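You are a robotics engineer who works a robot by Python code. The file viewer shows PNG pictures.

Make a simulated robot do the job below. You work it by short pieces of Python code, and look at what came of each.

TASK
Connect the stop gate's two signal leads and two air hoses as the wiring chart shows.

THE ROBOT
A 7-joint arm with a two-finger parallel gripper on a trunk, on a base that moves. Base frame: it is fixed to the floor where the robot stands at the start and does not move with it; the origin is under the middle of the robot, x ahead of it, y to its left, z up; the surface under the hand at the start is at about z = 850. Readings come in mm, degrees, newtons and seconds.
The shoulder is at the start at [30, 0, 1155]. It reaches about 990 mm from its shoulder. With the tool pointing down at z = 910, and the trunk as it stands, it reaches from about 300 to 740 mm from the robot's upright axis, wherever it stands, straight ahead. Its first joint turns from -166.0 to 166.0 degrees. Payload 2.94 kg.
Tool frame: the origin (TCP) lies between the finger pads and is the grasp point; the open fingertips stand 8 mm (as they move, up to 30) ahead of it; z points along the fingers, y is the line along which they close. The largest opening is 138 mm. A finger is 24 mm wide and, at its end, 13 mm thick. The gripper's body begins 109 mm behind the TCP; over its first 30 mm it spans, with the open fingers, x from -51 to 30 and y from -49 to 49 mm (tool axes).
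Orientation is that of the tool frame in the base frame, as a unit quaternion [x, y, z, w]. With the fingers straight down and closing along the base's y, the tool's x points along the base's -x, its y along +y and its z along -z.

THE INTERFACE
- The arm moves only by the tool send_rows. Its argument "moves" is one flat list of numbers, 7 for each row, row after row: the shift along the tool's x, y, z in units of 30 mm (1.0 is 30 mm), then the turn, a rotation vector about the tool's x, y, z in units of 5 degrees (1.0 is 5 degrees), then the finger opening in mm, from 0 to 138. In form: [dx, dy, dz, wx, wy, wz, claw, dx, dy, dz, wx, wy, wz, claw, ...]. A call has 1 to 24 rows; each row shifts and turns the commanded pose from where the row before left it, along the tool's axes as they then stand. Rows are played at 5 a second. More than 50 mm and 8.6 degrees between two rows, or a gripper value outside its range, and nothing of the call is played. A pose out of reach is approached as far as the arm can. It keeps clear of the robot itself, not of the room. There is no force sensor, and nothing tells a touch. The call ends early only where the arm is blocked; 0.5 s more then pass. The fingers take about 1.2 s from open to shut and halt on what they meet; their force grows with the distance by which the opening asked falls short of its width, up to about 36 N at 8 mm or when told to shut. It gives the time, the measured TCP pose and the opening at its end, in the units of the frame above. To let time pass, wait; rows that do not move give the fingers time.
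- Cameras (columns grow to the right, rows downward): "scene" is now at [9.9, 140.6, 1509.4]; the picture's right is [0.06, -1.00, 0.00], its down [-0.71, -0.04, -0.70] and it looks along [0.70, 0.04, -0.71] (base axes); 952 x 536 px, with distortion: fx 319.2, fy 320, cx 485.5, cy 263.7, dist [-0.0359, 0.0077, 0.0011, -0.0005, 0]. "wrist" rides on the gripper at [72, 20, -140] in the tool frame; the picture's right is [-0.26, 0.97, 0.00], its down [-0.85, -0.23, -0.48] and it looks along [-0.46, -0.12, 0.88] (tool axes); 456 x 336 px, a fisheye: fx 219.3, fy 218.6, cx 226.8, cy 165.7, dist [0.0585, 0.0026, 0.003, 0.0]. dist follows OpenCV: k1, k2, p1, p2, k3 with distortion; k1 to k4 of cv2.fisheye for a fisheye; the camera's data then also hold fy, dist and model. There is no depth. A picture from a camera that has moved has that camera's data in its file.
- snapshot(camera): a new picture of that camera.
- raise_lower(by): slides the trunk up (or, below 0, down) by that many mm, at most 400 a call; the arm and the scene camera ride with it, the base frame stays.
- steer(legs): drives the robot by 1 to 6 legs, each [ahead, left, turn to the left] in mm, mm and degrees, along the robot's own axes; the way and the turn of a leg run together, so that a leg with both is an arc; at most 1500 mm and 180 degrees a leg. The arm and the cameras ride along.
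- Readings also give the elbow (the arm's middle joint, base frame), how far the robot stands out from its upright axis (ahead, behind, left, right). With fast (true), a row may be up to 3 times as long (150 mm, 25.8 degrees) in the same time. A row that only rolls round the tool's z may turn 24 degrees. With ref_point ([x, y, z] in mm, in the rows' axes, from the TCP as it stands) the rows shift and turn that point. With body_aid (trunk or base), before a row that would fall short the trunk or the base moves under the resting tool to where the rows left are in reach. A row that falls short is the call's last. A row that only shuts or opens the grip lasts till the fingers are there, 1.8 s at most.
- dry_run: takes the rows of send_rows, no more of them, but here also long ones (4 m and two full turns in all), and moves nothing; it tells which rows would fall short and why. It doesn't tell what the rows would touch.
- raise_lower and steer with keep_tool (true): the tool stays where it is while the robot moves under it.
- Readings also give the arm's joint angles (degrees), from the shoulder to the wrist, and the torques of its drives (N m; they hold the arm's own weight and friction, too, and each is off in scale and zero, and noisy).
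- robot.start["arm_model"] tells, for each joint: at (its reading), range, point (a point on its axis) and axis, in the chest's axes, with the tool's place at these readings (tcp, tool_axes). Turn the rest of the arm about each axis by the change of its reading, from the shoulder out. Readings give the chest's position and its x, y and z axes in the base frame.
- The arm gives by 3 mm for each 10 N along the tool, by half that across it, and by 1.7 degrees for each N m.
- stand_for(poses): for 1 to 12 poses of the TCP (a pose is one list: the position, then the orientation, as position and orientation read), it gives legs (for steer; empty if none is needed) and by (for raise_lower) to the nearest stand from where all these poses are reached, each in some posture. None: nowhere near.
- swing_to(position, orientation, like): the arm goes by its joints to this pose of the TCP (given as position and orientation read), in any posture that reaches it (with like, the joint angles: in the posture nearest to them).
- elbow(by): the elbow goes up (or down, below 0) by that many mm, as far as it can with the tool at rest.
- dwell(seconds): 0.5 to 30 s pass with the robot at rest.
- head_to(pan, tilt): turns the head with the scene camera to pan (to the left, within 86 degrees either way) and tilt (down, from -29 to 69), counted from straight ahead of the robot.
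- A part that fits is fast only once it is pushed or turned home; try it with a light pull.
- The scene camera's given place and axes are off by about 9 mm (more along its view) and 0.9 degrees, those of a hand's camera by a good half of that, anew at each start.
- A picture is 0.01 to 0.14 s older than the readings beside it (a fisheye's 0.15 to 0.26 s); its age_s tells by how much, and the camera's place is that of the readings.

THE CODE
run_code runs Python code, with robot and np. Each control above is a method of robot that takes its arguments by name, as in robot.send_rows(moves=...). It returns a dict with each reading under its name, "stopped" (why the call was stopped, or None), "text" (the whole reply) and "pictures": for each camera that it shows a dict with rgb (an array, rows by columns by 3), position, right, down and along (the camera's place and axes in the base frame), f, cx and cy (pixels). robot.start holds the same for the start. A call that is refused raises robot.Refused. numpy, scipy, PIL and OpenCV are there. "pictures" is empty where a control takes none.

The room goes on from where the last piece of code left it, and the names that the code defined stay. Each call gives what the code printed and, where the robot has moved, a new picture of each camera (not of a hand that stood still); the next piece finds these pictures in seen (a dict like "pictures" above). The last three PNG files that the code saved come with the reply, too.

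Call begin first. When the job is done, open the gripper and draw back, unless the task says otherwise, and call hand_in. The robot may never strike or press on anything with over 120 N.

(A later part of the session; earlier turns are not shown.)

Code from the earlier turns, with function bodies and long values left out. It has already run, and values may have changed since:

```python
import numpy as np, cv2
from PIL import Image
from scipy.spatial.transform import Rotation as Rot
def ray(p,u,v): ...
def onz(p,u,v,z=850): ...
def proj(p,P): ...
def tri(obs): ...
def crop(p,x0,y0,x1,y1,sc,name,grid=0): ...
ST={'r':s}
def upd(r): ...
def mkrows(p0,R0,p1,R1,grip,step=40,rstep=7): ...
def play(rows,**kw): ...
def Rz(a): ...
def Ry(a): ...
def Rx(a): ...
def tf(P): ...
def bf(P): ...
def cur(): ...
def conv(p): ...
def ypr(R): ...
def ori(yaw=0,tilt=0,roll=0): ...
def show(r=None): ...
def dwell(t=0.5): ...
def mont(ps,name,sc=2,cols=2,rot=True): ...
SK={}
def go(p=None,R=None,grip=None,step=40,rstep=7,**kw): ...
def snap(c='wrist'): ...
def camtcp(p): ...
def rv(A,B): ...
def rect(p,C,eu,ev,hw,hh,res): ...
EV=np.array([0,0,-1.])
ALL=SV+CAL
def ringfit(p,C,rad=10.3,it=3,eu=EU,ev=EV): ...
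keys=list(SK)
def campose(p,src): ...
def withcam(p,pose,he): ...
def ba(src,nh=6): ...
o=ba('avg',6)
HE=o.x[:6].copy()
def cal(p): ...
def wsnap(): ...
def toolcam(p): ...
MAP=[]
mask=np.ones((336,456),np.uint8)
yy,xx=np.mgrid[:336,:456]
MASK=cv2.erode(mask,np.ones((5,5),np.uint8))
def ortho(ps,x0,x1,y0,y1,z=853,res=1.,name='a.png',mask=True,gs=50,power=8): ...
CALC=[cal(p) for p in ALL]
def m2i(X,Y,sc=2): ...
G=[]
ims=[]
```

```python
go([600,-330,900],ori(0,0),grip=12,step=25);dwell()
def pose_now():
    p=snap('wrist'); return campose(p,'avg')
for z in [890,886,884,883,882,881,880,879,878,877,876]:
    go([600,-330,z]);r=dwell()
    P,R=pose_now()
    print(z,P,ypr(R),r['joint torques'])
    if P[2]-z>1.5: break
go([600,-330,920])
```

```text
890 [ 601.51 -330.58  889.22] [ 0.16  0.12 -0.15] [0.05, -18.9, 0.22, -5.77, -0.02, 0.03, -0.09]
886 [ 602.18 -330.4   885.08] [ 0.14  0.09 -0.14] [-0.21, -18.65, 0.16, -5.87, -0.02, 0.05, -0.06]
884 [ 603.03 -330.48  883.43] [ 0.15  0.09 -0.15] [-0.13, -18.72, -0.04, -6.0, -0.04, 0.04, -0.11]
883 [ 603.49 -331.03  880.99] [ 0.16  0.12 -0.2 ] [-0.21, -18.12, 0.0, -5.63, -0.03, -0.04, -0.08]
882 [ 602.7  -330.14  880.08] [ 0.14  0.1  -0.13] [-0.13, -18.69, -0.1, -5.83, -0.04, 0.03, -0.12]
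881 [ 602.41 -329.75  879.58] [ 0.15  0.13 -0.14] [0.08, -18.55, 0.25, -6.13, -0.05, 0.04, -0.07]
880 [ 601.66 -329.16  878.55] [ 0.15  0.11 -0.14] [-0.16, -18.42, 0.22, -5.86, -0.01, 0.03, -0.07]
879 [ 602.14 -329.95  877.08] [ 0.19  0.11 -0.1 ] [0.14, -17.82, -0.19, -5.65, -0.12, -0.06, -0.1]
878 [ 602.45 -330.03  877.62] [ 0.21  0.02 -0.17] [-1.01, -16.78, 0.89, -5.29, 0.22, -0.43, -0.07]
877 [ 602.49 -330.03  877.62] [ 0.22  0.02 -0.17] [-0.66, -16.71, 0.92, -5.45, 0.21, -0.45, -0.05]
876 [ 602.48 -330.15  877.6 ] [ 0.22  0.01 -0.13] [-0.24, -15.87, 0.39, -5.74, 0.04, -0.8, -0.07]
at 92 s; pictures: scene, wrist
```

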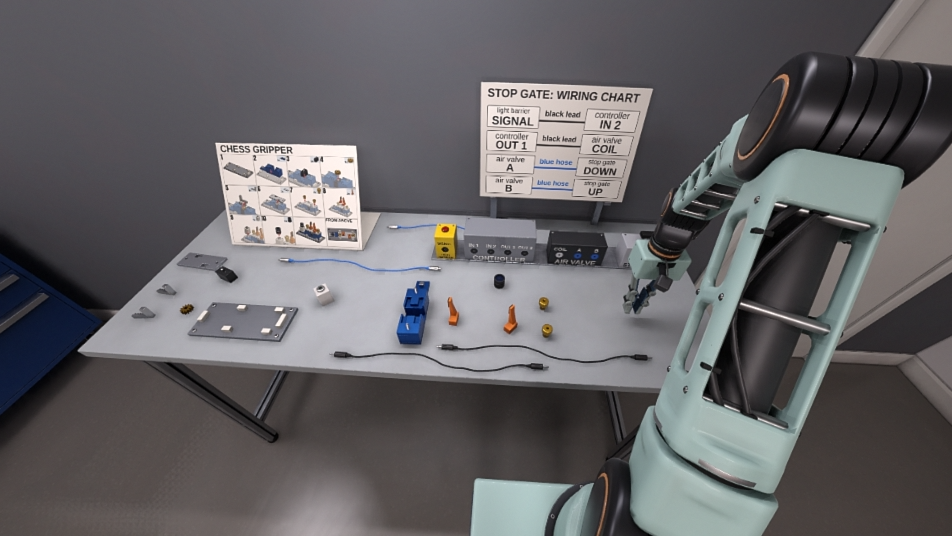

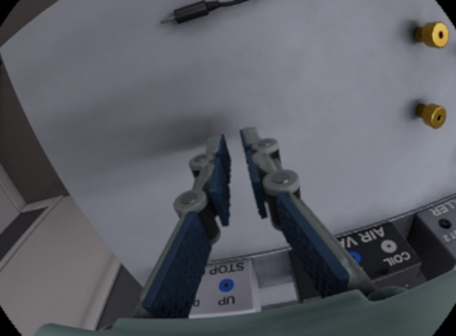

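```python
ZT=877.7
ST['cmd']=(ST['cmd'][0]+np.array([2.0,0,-1.3]),ST['cmd'][1])
go(grip=90)
PV=[]
for P,o_ in [([505,-340,905],(0,0,0)),([560,-340,905],(0,0,0)),([470,-340,905],(0,20,0)),([493,-340,915],(-90,0,0))]:
    go(P,ori(*o_));dwell();PV.append(wsnap());show()
ims=[ortho([p],473,513,-375,-300,z=855,res=0.1,name=None,gs=10,mask=False) for p in PV]
Image.fromarray(np.vstack([np.hstack(ims[:2]),np.hstack(ims[2:])])).save('a.png')
```

```text
t 94.6 p [ 504.83 -342.11  905.7 ] yaw,tilt,roll [ 0.21  0.1  -0.13] w 90.1 j [28.4, 27.7, 0.3, 120.3, -0.4, 31.8, -27.8] base [ 114.23 -150.29] 0.2 chest z 1153.9
t 95.9 p [ 559.9  -341.79  905.6 ] yaw,tilt,roll [ 0.21  0.1  -0.13] w 90.1 j [25.2, 33.1, 0.4, 110.1, -0.5, 36.7, -24.6] base [ 114.23 -150.29] 0.2 chest z 1153.9
t 97.5 p [ 469.97 -339.92  903.1 ] yaw,tilt,roll [ 0.14 19.91  0.05] w 90.1 j [67.9, 23.6, 31.0, 140.3, 14.6, 4.1, -55.3] base [ 114.23 -150.29] 0.2 chest z 1153.9
t 101.2 p [ 493.99 -340.22  914.5 ] yaw,tilt,roll [-89.64   0.32  -0.03] w 90.1 j [-2.3, 30.3, -36.3, 122.2, 29.8, 36.3, 35.0] base [ 114.23 -150.29] 0.2 chest z 1153.9
at 101 s; pictures: scene, wrist, a.png
```

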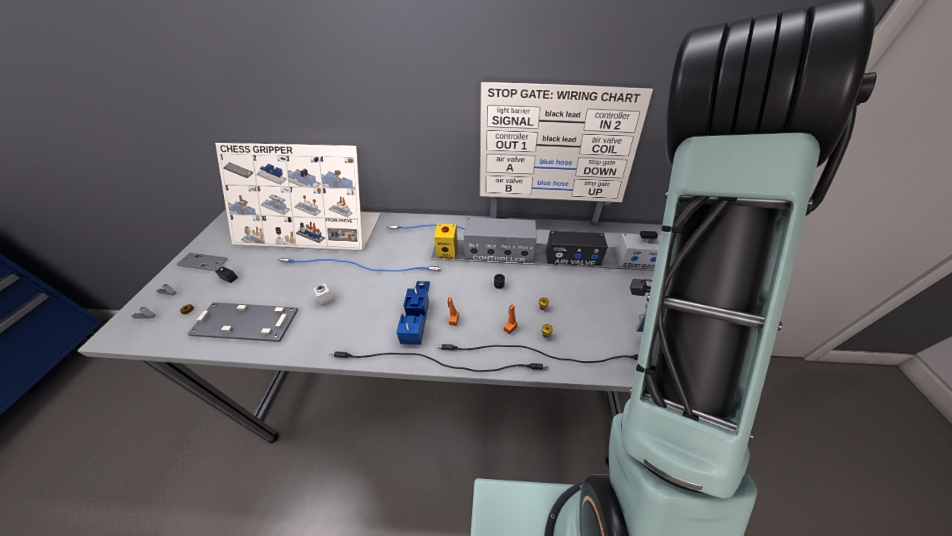

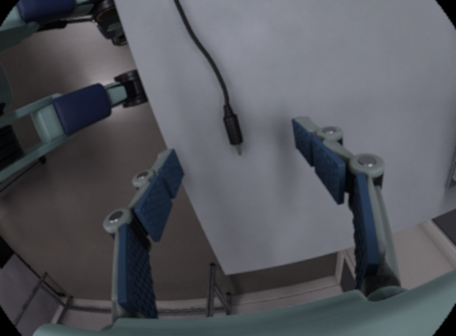

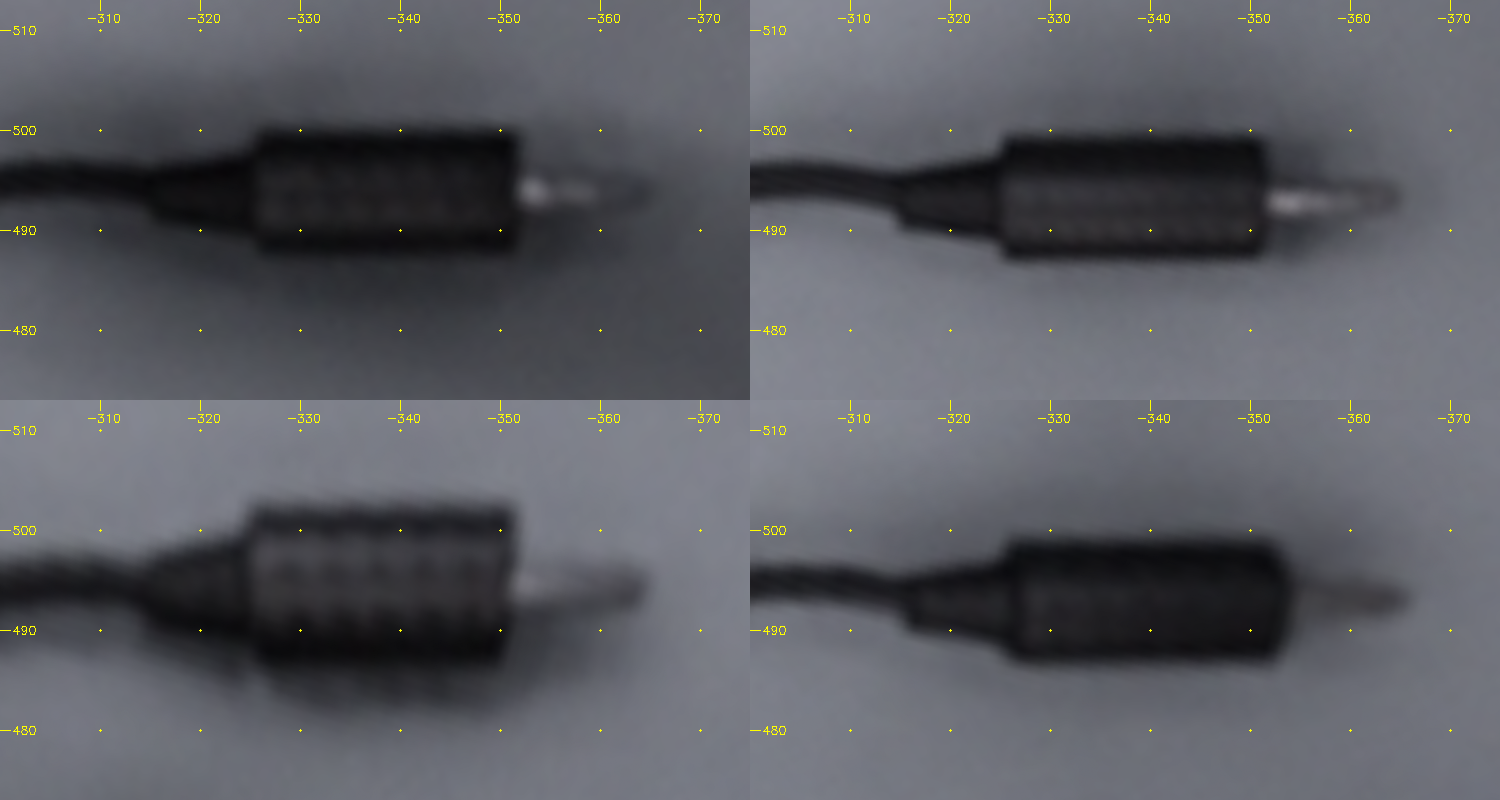

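```python
TILT=5
def dirv(yaw): return np.array([np.cos(np.radians(yaw)),np.sin(np.radians(yaw)),0])
def grasp_pose(sh,yaw,back=17,tilt=TILT,clear=0.0,zax=856.):
    t=np.radians(tilt)
    z=ZT+clear+12*np.sin(abs(t))-27.7*(1-np.cos(t))
    c=np.array([sh[0],sh[1],0.])-dirv(yaw)*(back+(z-zax)*np.tan(t));c[2]=z
    return c,ori(yaw,tilt)
def resync(n=1):
    "shift the book-kept command to the measured pose (no motion)"
    P,R=pose_now();ST['cmd']=(P,R)
def approach(P,R,hs=(25,16,9,4),grip=34):
    "come down on P, averaging the measured offset"
    offs=[];rvs=[]
    for h in hs:
        go(P+[0,0,h],R,grip=grip,step=20);dwell()
        a,Ra=pose_now();offs.append(a-ST['cmd'][0]);rvs.append(rv(Ra,R))
    o=np.mean(offs,0);r_=np.mean(rvs,0);print('offset',o,r_,'sd',np.std(offs,0))
    ST['cmd']=(ST['cmd'][0]+o,Rot.from_rotvec(np.radians(r_)).as_matrix()@ST['cmd'][1])
def closeup(p,name='a.png',g=0.7,box=(170,90,300,220),sc=8,pts=()):
    x0,y0,x1,y1=box
    c=cv2.resize(p['rgb'][y0:y1,x0:x1],None,fx=sc,fy=sc,interpolation=cv2.INTER_CUBIC)
    c=np.clip((c/255.)**g*255,0,255).astype(np.uint8)
    for (u,v),col in pts: cv2.circle(c,(int((u-x0+.5)*sc),int((v-y0+.5)*sc)),2,col,-1)
    c=np.ascontiguousarray(c[::-1,::-1])
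    if name: Image.fromarray(c).save(name)
    return c
P,R=grasp_pose([493.4,-351.4],-90);print(P)
approach(P,R)
go(P+[0,0,2],R);dwell();print(ST['r']['joint torques'])
go(P+[0,0,0],R);dwell();print(ST['r']['joint torques']);show()
p=wsnap();closeup(p)
```

```text
[ 493.4  -332.42  878.64]
offset [1.21 0.4  0.1 ] [-0.07 -0.24  0.42] sd [0.3  0.14 0.3 ]
[-0.67, -13.35, -3.14, -4.11, -0.13, -0.04, -0.07]
[-0.37, -12.53, -2.31, -3.77, -0.05, -0.07, -0.1]
t 107.8 p [ 492.5  -332.97  879.6 ] yaw,tilt,roll [-90.12   4.96  -0.09] w 34.6 j [-5.1, 34.1, -34.5, 125.1, 31.5, 27.3, 37.7] base [ 114.23 -150.29] 0.2 chest z 1154.0
at 108 s; pictures: scene, wrist, a.png
```

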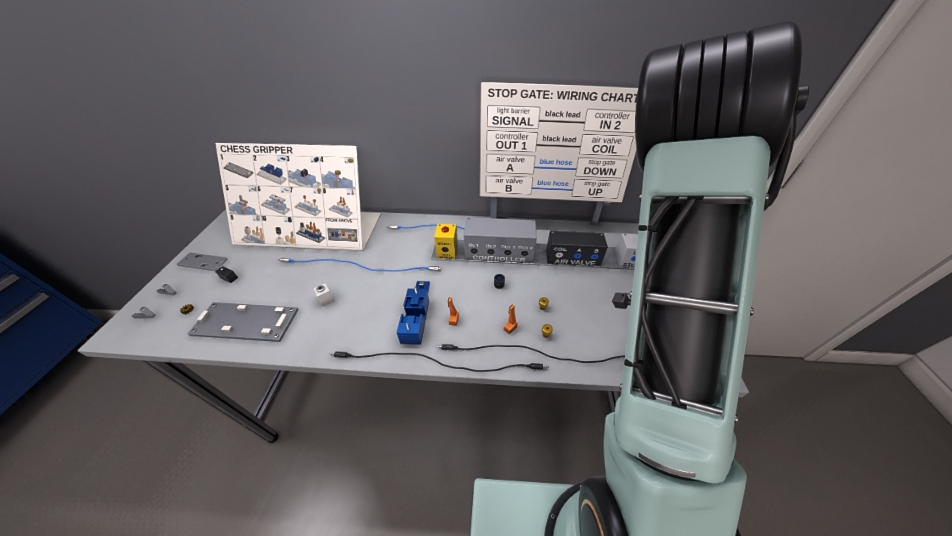

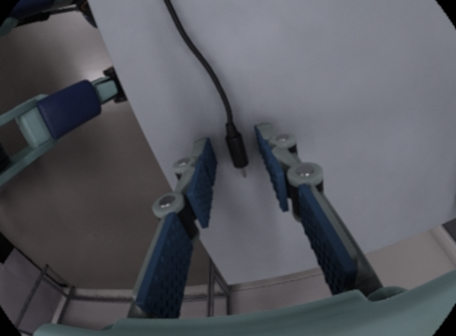

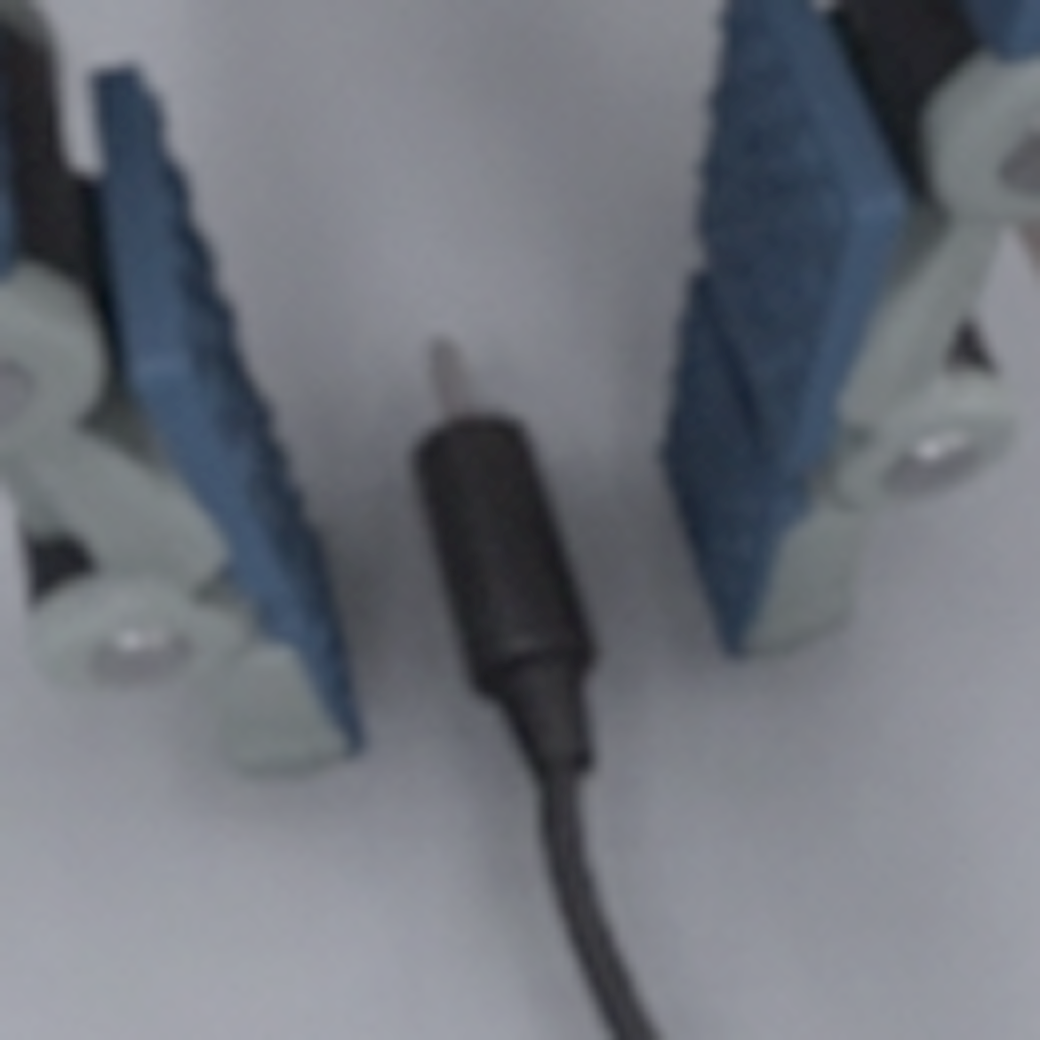

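```python
PRE=p
go(grip=18);go(grip=0);dwell();show();print(ST['r']['joint torques'])
p1=wsnap()
P0,R0=ST['cmd']
go(P0+[0,3,20],step=10);dwell();show()
p2=wsnap()
Image.fromarray(np.hstack([closeup(q,None,box=(195,100,275,200)) for q in (PRE,p1,p2)])).save('a.png')
```

```text
t 110.0 p [ 493.25 -332.82  877.9 ] yaw,tilt,roll [-89.88   4.89  -0.01] w 12.6 j [-4.6, 34.1, -34.0, 125.2, 31.8, 27.0, 37.1] base [ 114.23 -150.29] 0.2 chest z 1153.9
[-0.08, -12.84, -2.6, -3.69, -0.05, -0.13, -0.09]
t 111.6 p [ 493.59 -330.13  898.6 ] yaw,tilt,roll [-89.88   4.89  -0.01] w 12.6 j [-7.5, 31.7, -36.9, 125.3, 29.3, 29.5, 39.6] base [ 114.23 -150.29] 0.2 chest z 1153.9
at 112 s; pictures: scene, wrist, a.png
```

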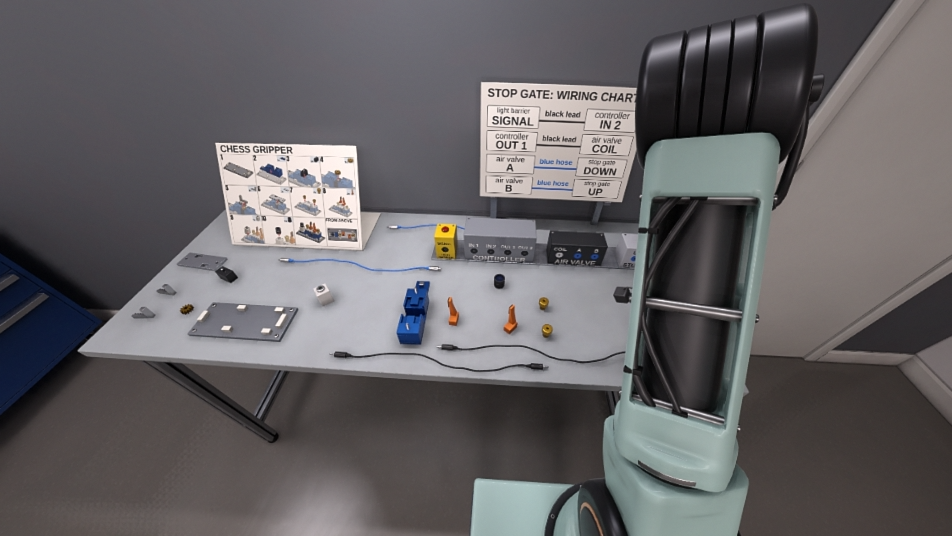

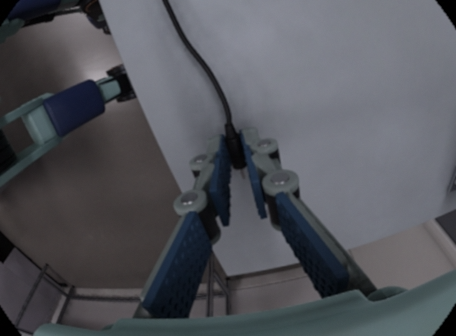

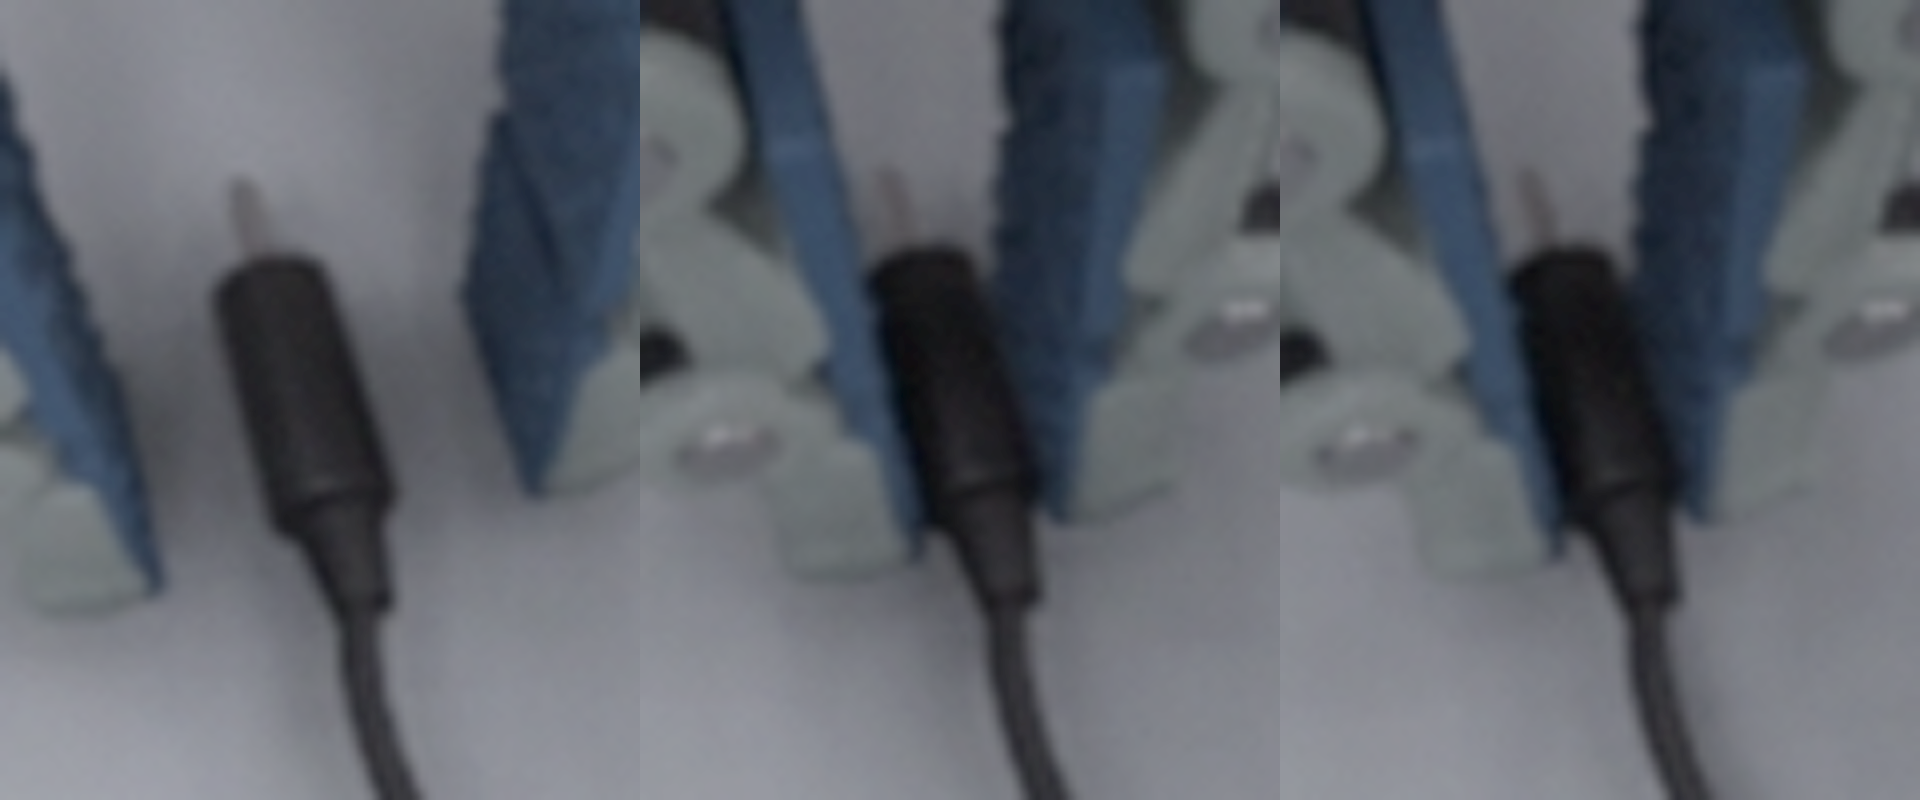

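```python
def inhand(sh,yaw,P,R,zax=856.2,pin=14):
    tip=np.array([sh[0],sh[1],zax])+dirv(yaw)*pin
    t=R.T@(tip-P);t[1]=0
    a=R.T@dirv(yaw);a[1]=0
    return t,a/np.linalg.norm(a)
TIP,AX=inhand([493.4,-351.4],-90,P,R);print(TIP,AX)
def plugpts(p,TIP,AX,pin=14,body=26):
    tc=toolcam(p)
    return [(proj(tc,TIP)[0],(255,0,0)),(proj(tc,TIP-AX*pin)[0],(0,255,0)),(proj(tc,TIP-AX*(pin+body))[0],(0,255,0)),(proj(tc,TIP-AX*(pin+body+10))[0],(0,255,255))]
closeup(p2,'a.png',box=(195,100,275,200),pts=plugpts(p2,TIP,AX))
go([493,-315,950],step=12);go([493,-270,1030],step=15);dwell();show()
print(ST['r']['text'])
```

```text
[-30.9    0.    25.23] [-1.    0.    0.09]
t 115.4 p [ 491.08 -271.25 1028.6 ] yaw,tilt,roll [-89.88   4.89  -0.01] w 12.6 j [-33.0, 11.7, -53.5, 124.2, 6.5, 47.3, 66.0] base [ 114.23 -150.29] 0.2 chest z 1153.9
clock: 115.4
position: [535.3, -167.9, 1028.6]
orientation: [0.631, 0.774, -0.027, 0.033]
gripper_width: 12.6
joint angles: [-33.0, 11.7, -53.5, 124.2, 6.5, 47.3, 66.0]
joint torques: [-0.17, -8.12, -1.48, -6.73, -0.1, -0.08, -0.07]
elbow: [251.9, -72.1, 1503.1]
trunk travel left (down, up): [-374.0, 79.0]
robot x, y, heading: [141.9, -124.5, 11.7]
stands out: [432.0, 283.0, 283.0, 283.0]
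chest position: [138.4, -123.9, 1153.9]
chest axes: [[0.9793, 0.2024, 0.0], [-0.2024, 0.9793, 0.0], [0.0, 0.0, 1.0]]
head pan, tilt: [3.5, 45.3]
at 115 s; pictures: scene, wrist, a.png
```

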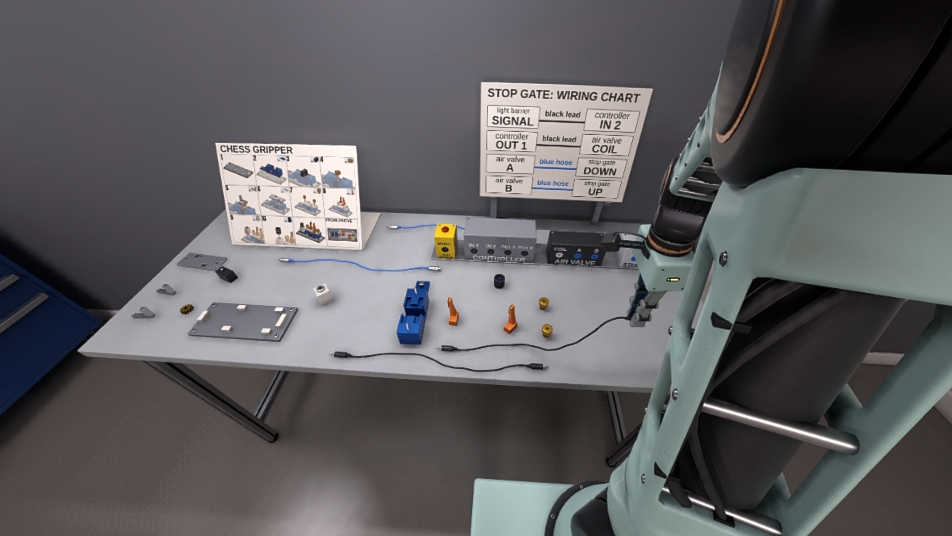

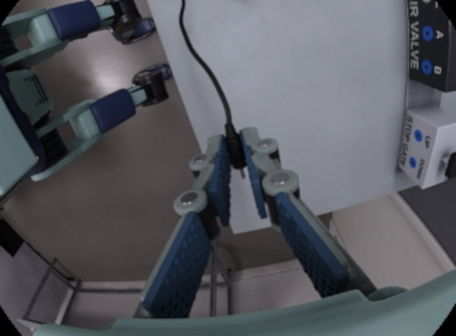

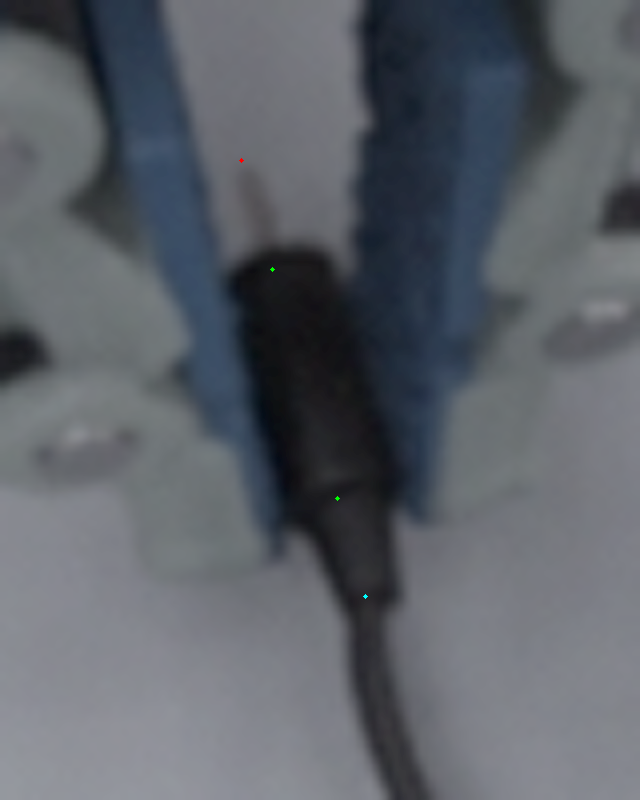

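```python
SS=[]
for P_ in [[490,-185,1130],[490,-90,1205],[490,-20,1255],[490,15,1300]]:
    go(P_,step=15);dwell();SS.append(snap('scene'))
show()
ims=[crop(p,330,100,730,400,2.2,'a.png') for p in SS]
Image.fromarray(np.vstack([np.hstack(ims[:2]),np.hstack(ims[2:])])).save('a.png')
```

```text
t 125.3 p [ 492.04   11.84 1299.3 ] yaw,tilt,roll [-89.88   4.89  -0.01] w 12.6 j [-34.2, 2.5, -7.0, 83.5, -4.1, 96.2, 116.9] base [ 114.23 -150.29] 0.2 chest z 1154.3
at 125 s; pictures: scene, wrist, a.png
```

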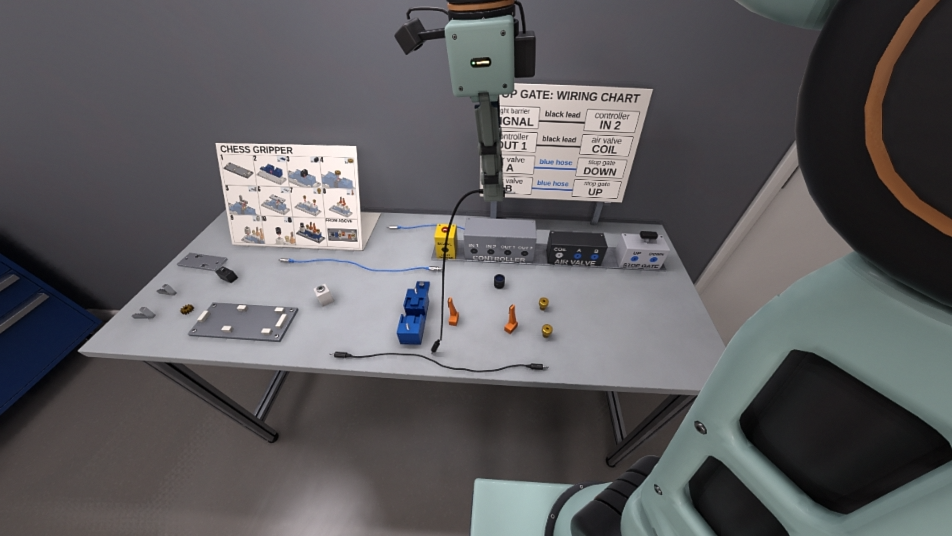

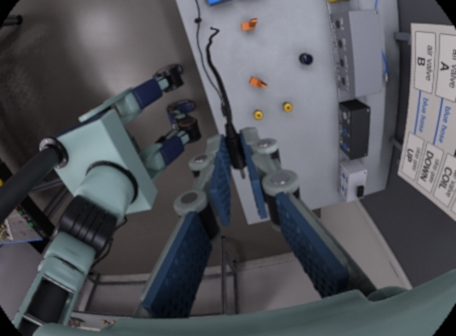

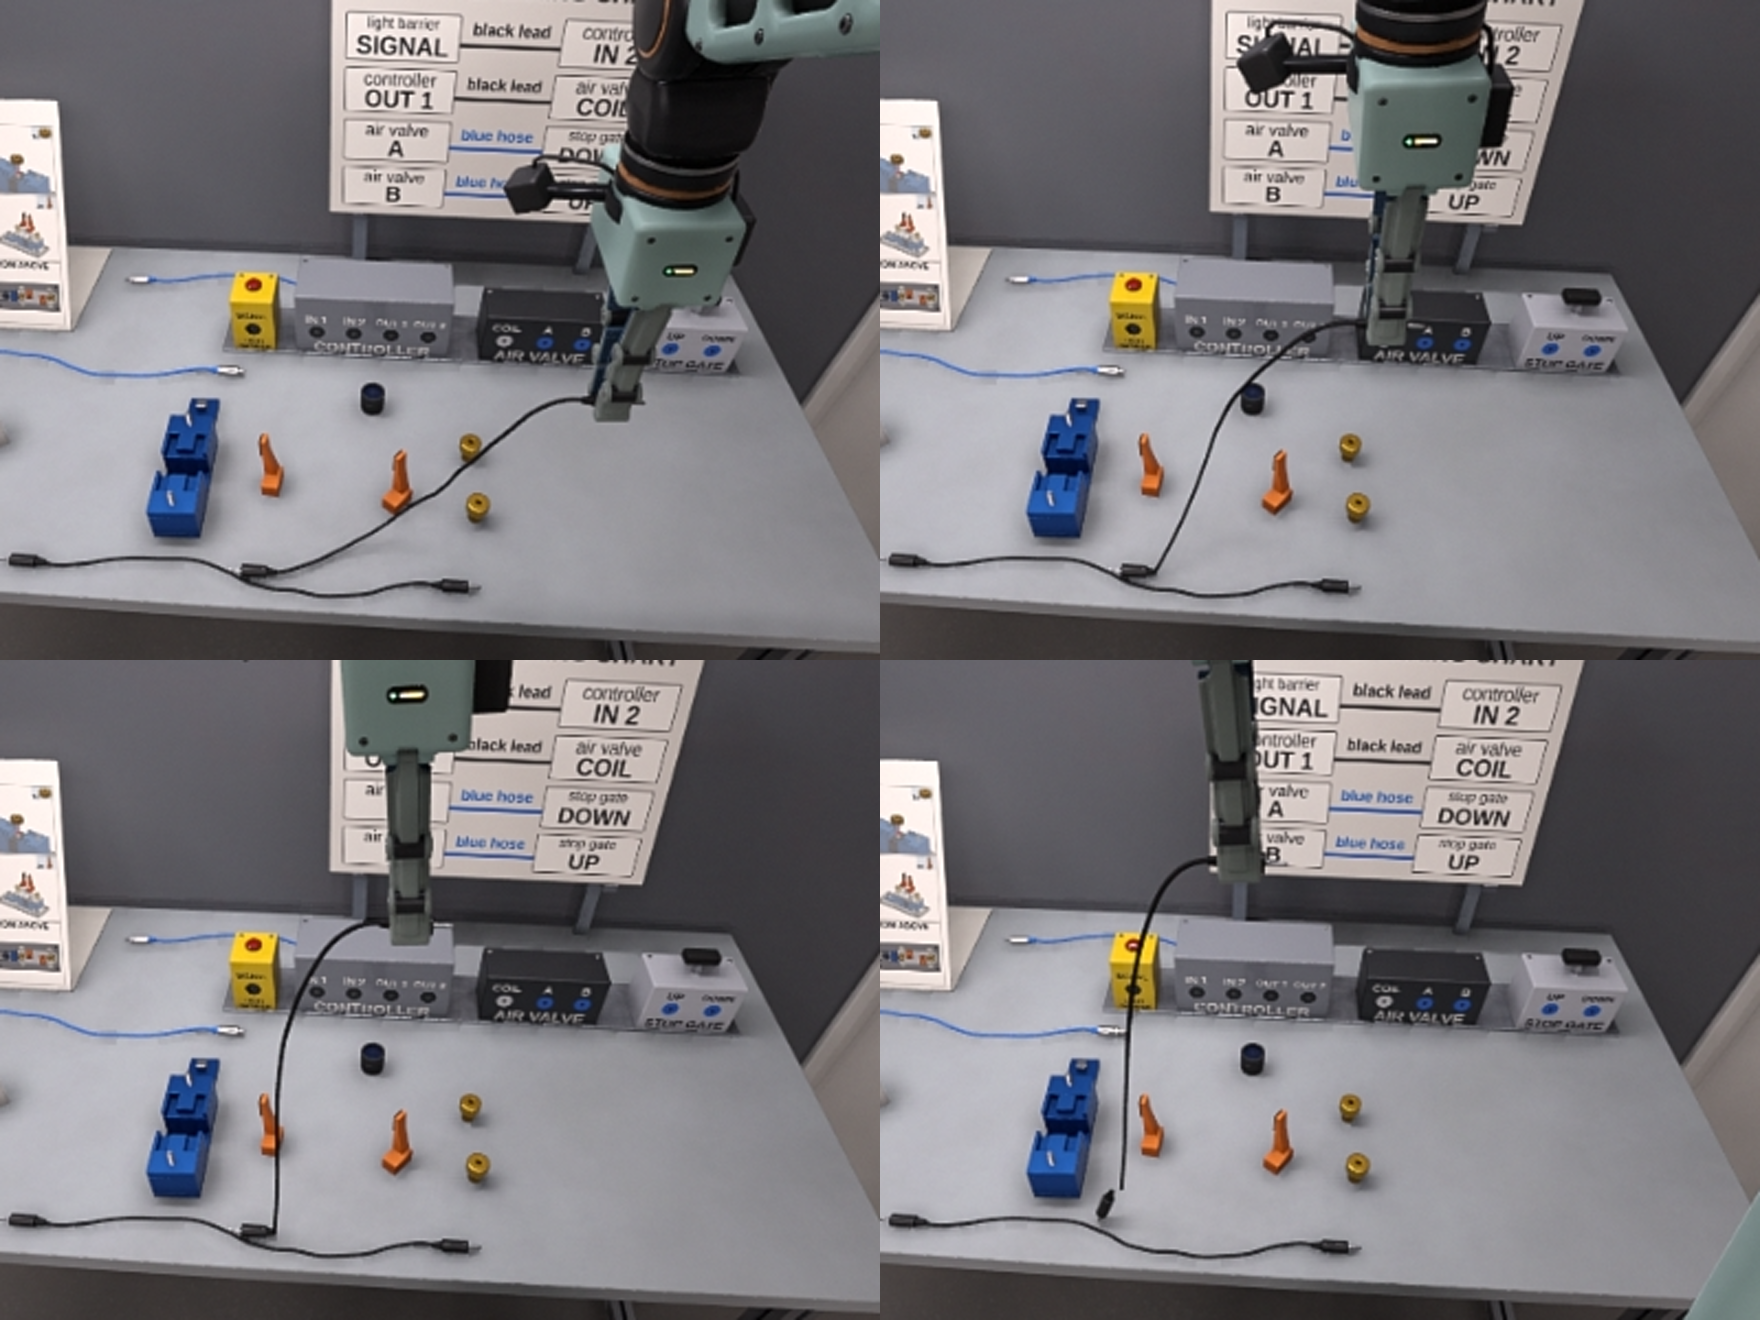

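```python
q0=snap('scene')
go([490,15,1330],step=10);dwell(1);q1=snap('scene')
go([490,15,1400],step=12);dwell(1.5);q2=snap('scene');show()
ims=[crop(p,400,60,560,380,4,'a.png') for p in (q0,q1,q2)]
Image.fromarray(np.hstack(ims)).save('a.png')
```

```text
t 133.2 p [ 489.59   11.83 1399.3 ] yaw,tilt,roll [-89.88   4.89  -0.01] w 12.6 j [-33.1, 8.2, -7.0, 59.5, -3.8, 114.5, 114.8] base [ 114.23 -150.29] 0.2 chest z 1154.3
at 133 s; pictures: scene, wrist, a.png
```

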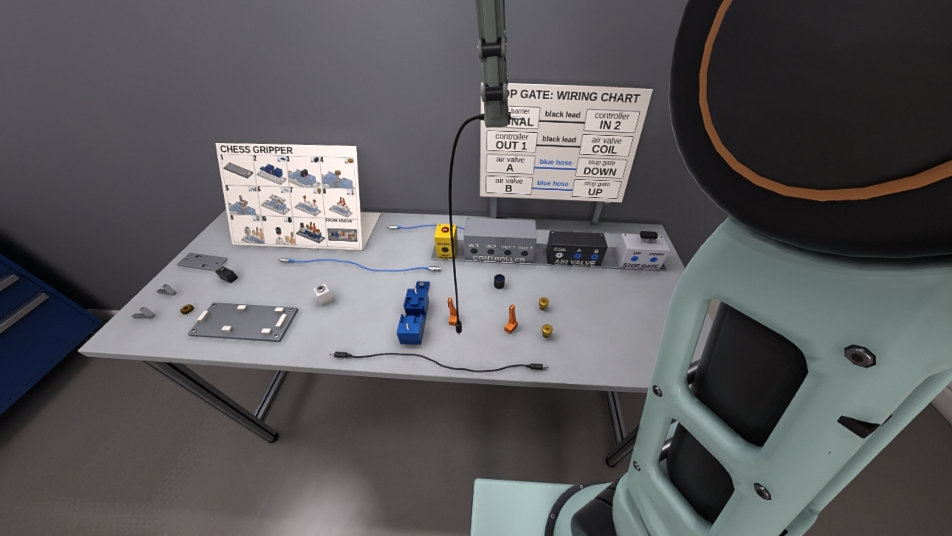

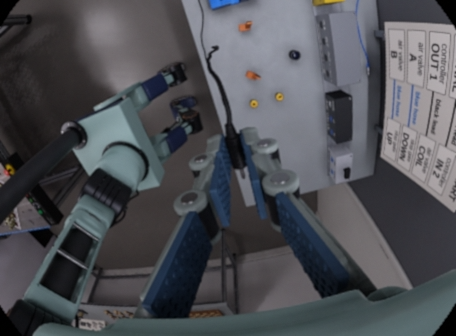

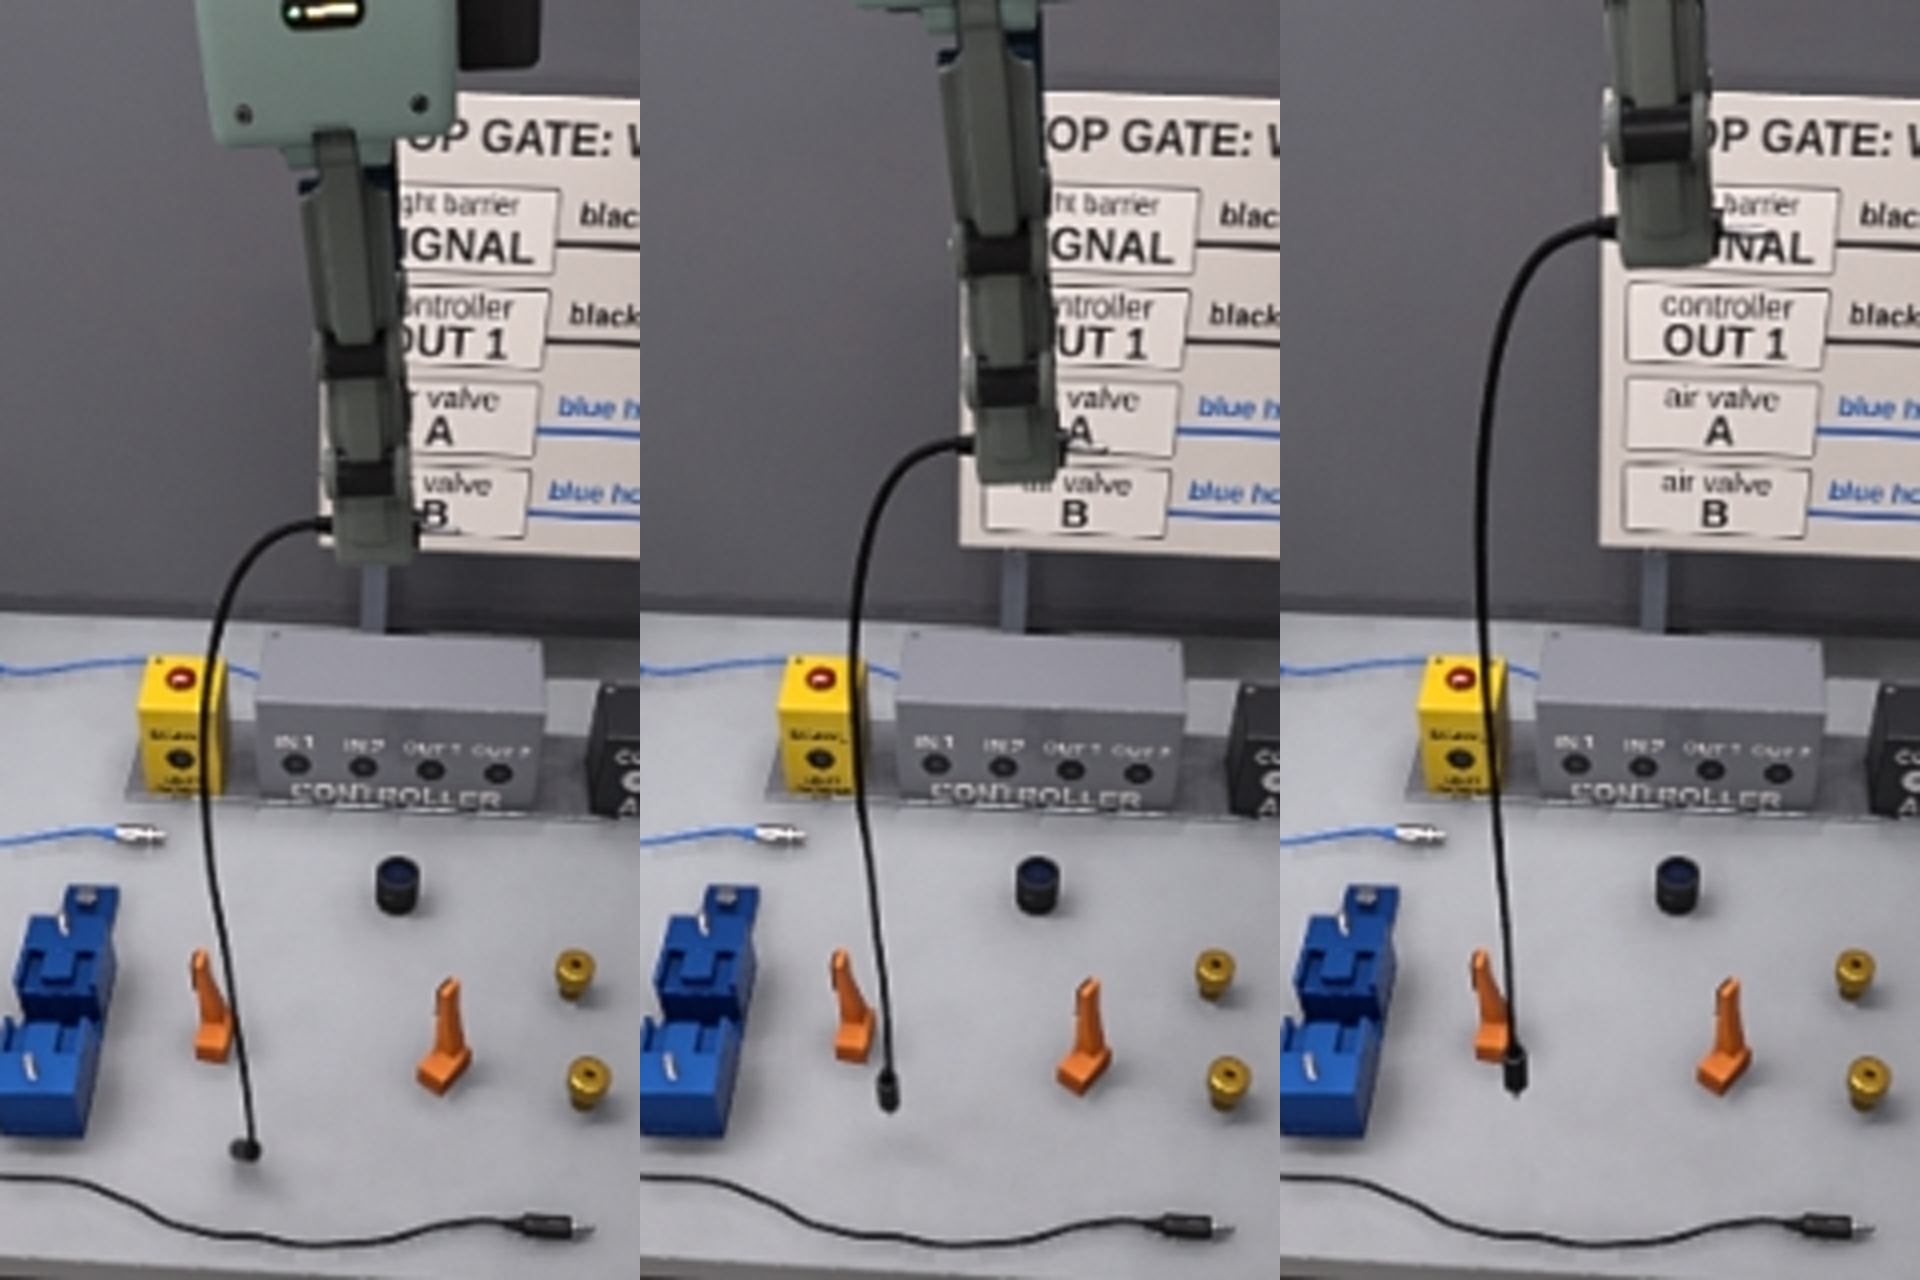

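```python
for n,l in dict(lens=[(1,744,177),(2,1551,131),(3,434,577),(5,1799,774)],b1=[(1,842,205),(2,1670,164),(5,1888,836)],b2=[(0,59,320),(1,857,284),(2,1701,234),(3,556,670)],o1tip=[(2,1437,236),(3,393,652),(4,1207,791)],o2tip=[(2,1617,207),(3,523,641),(5,1874,906)],bluepin=[(3,281,647),(4,1128,734),(5,1579,856)],bluepin2=[(2,1360,344),(3,317,768),(4,1114,857)],bluepeg=[(3,272,626),(5,1586,793)]).items():
    print(n,tri([(MAP[i],*m2i(x,y,1.4)) for i,x,y in l]))
ims=[]
for p,C in [(CALC[3],[695,-8,870]),(CALC[2],[695,-8,870]),(MAP[0],[548,-125,865]),(CALC[9],[552,-40,885])]:
    d=np.array(C)-p['position'];d[2]=0;d/=np.linalg.norm(d);eu=np.array([d[1],-d[0],0])
    c=rect(p,[C[0],C[1],885],eu,EV,40,45,0.2)
    for z in range(850,930,10):
        r_=int((885+45-z)/0.2);cv2.line(c,(0,r_),(20,r_),(255,255,0),1);cv2.putText(c,str(z),(22,r_+4),0,.4,(255,255,0),1)
    ims.append(c)
Image.fromarray(np.hstack(ims)).save('a.png')
```

```text
lens (array([695.13,  -7.49, 875.  ]), [3.051586979861668, 1.032705434409569, 2.306212787950773, 0.6163517165795196])
b1 (array([ 625.88, -122.33,  873.74]), [1.1012033210462289, 1.3411619942443394, 0.6755811056123056])
b2 (array([ 542.26, -125.33,  876.56]), [0.5802982209198442, 0.3037837486365077, 0.7784706915983197, 1.205671883323659])
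o1tip (array([580.7 , 107.28, 923.31]), [0.6568866879208514, 2.31121429872592, 2.612387093964306])
o2tip (array([569.13, -40.14, 922.6 ]), [1.7729122068016994, 0.46677922085946005, 1.8801792708198346])
bluepin (array([613.37, 198.71, 915.55]), [0.3942215785983675, 0.5514710066517879, 0.3466411769451042])
bluepin2 (array([506.99, 195.09, 915.44]), [0.6216308608343002, 1.621034693310334, 1.035374546531508])
bluepeg (array([668.9, 200.6, 868.7]), [0.02887829899802098, 0.02887829899800388])
at 133 s; pictures: a.png
```

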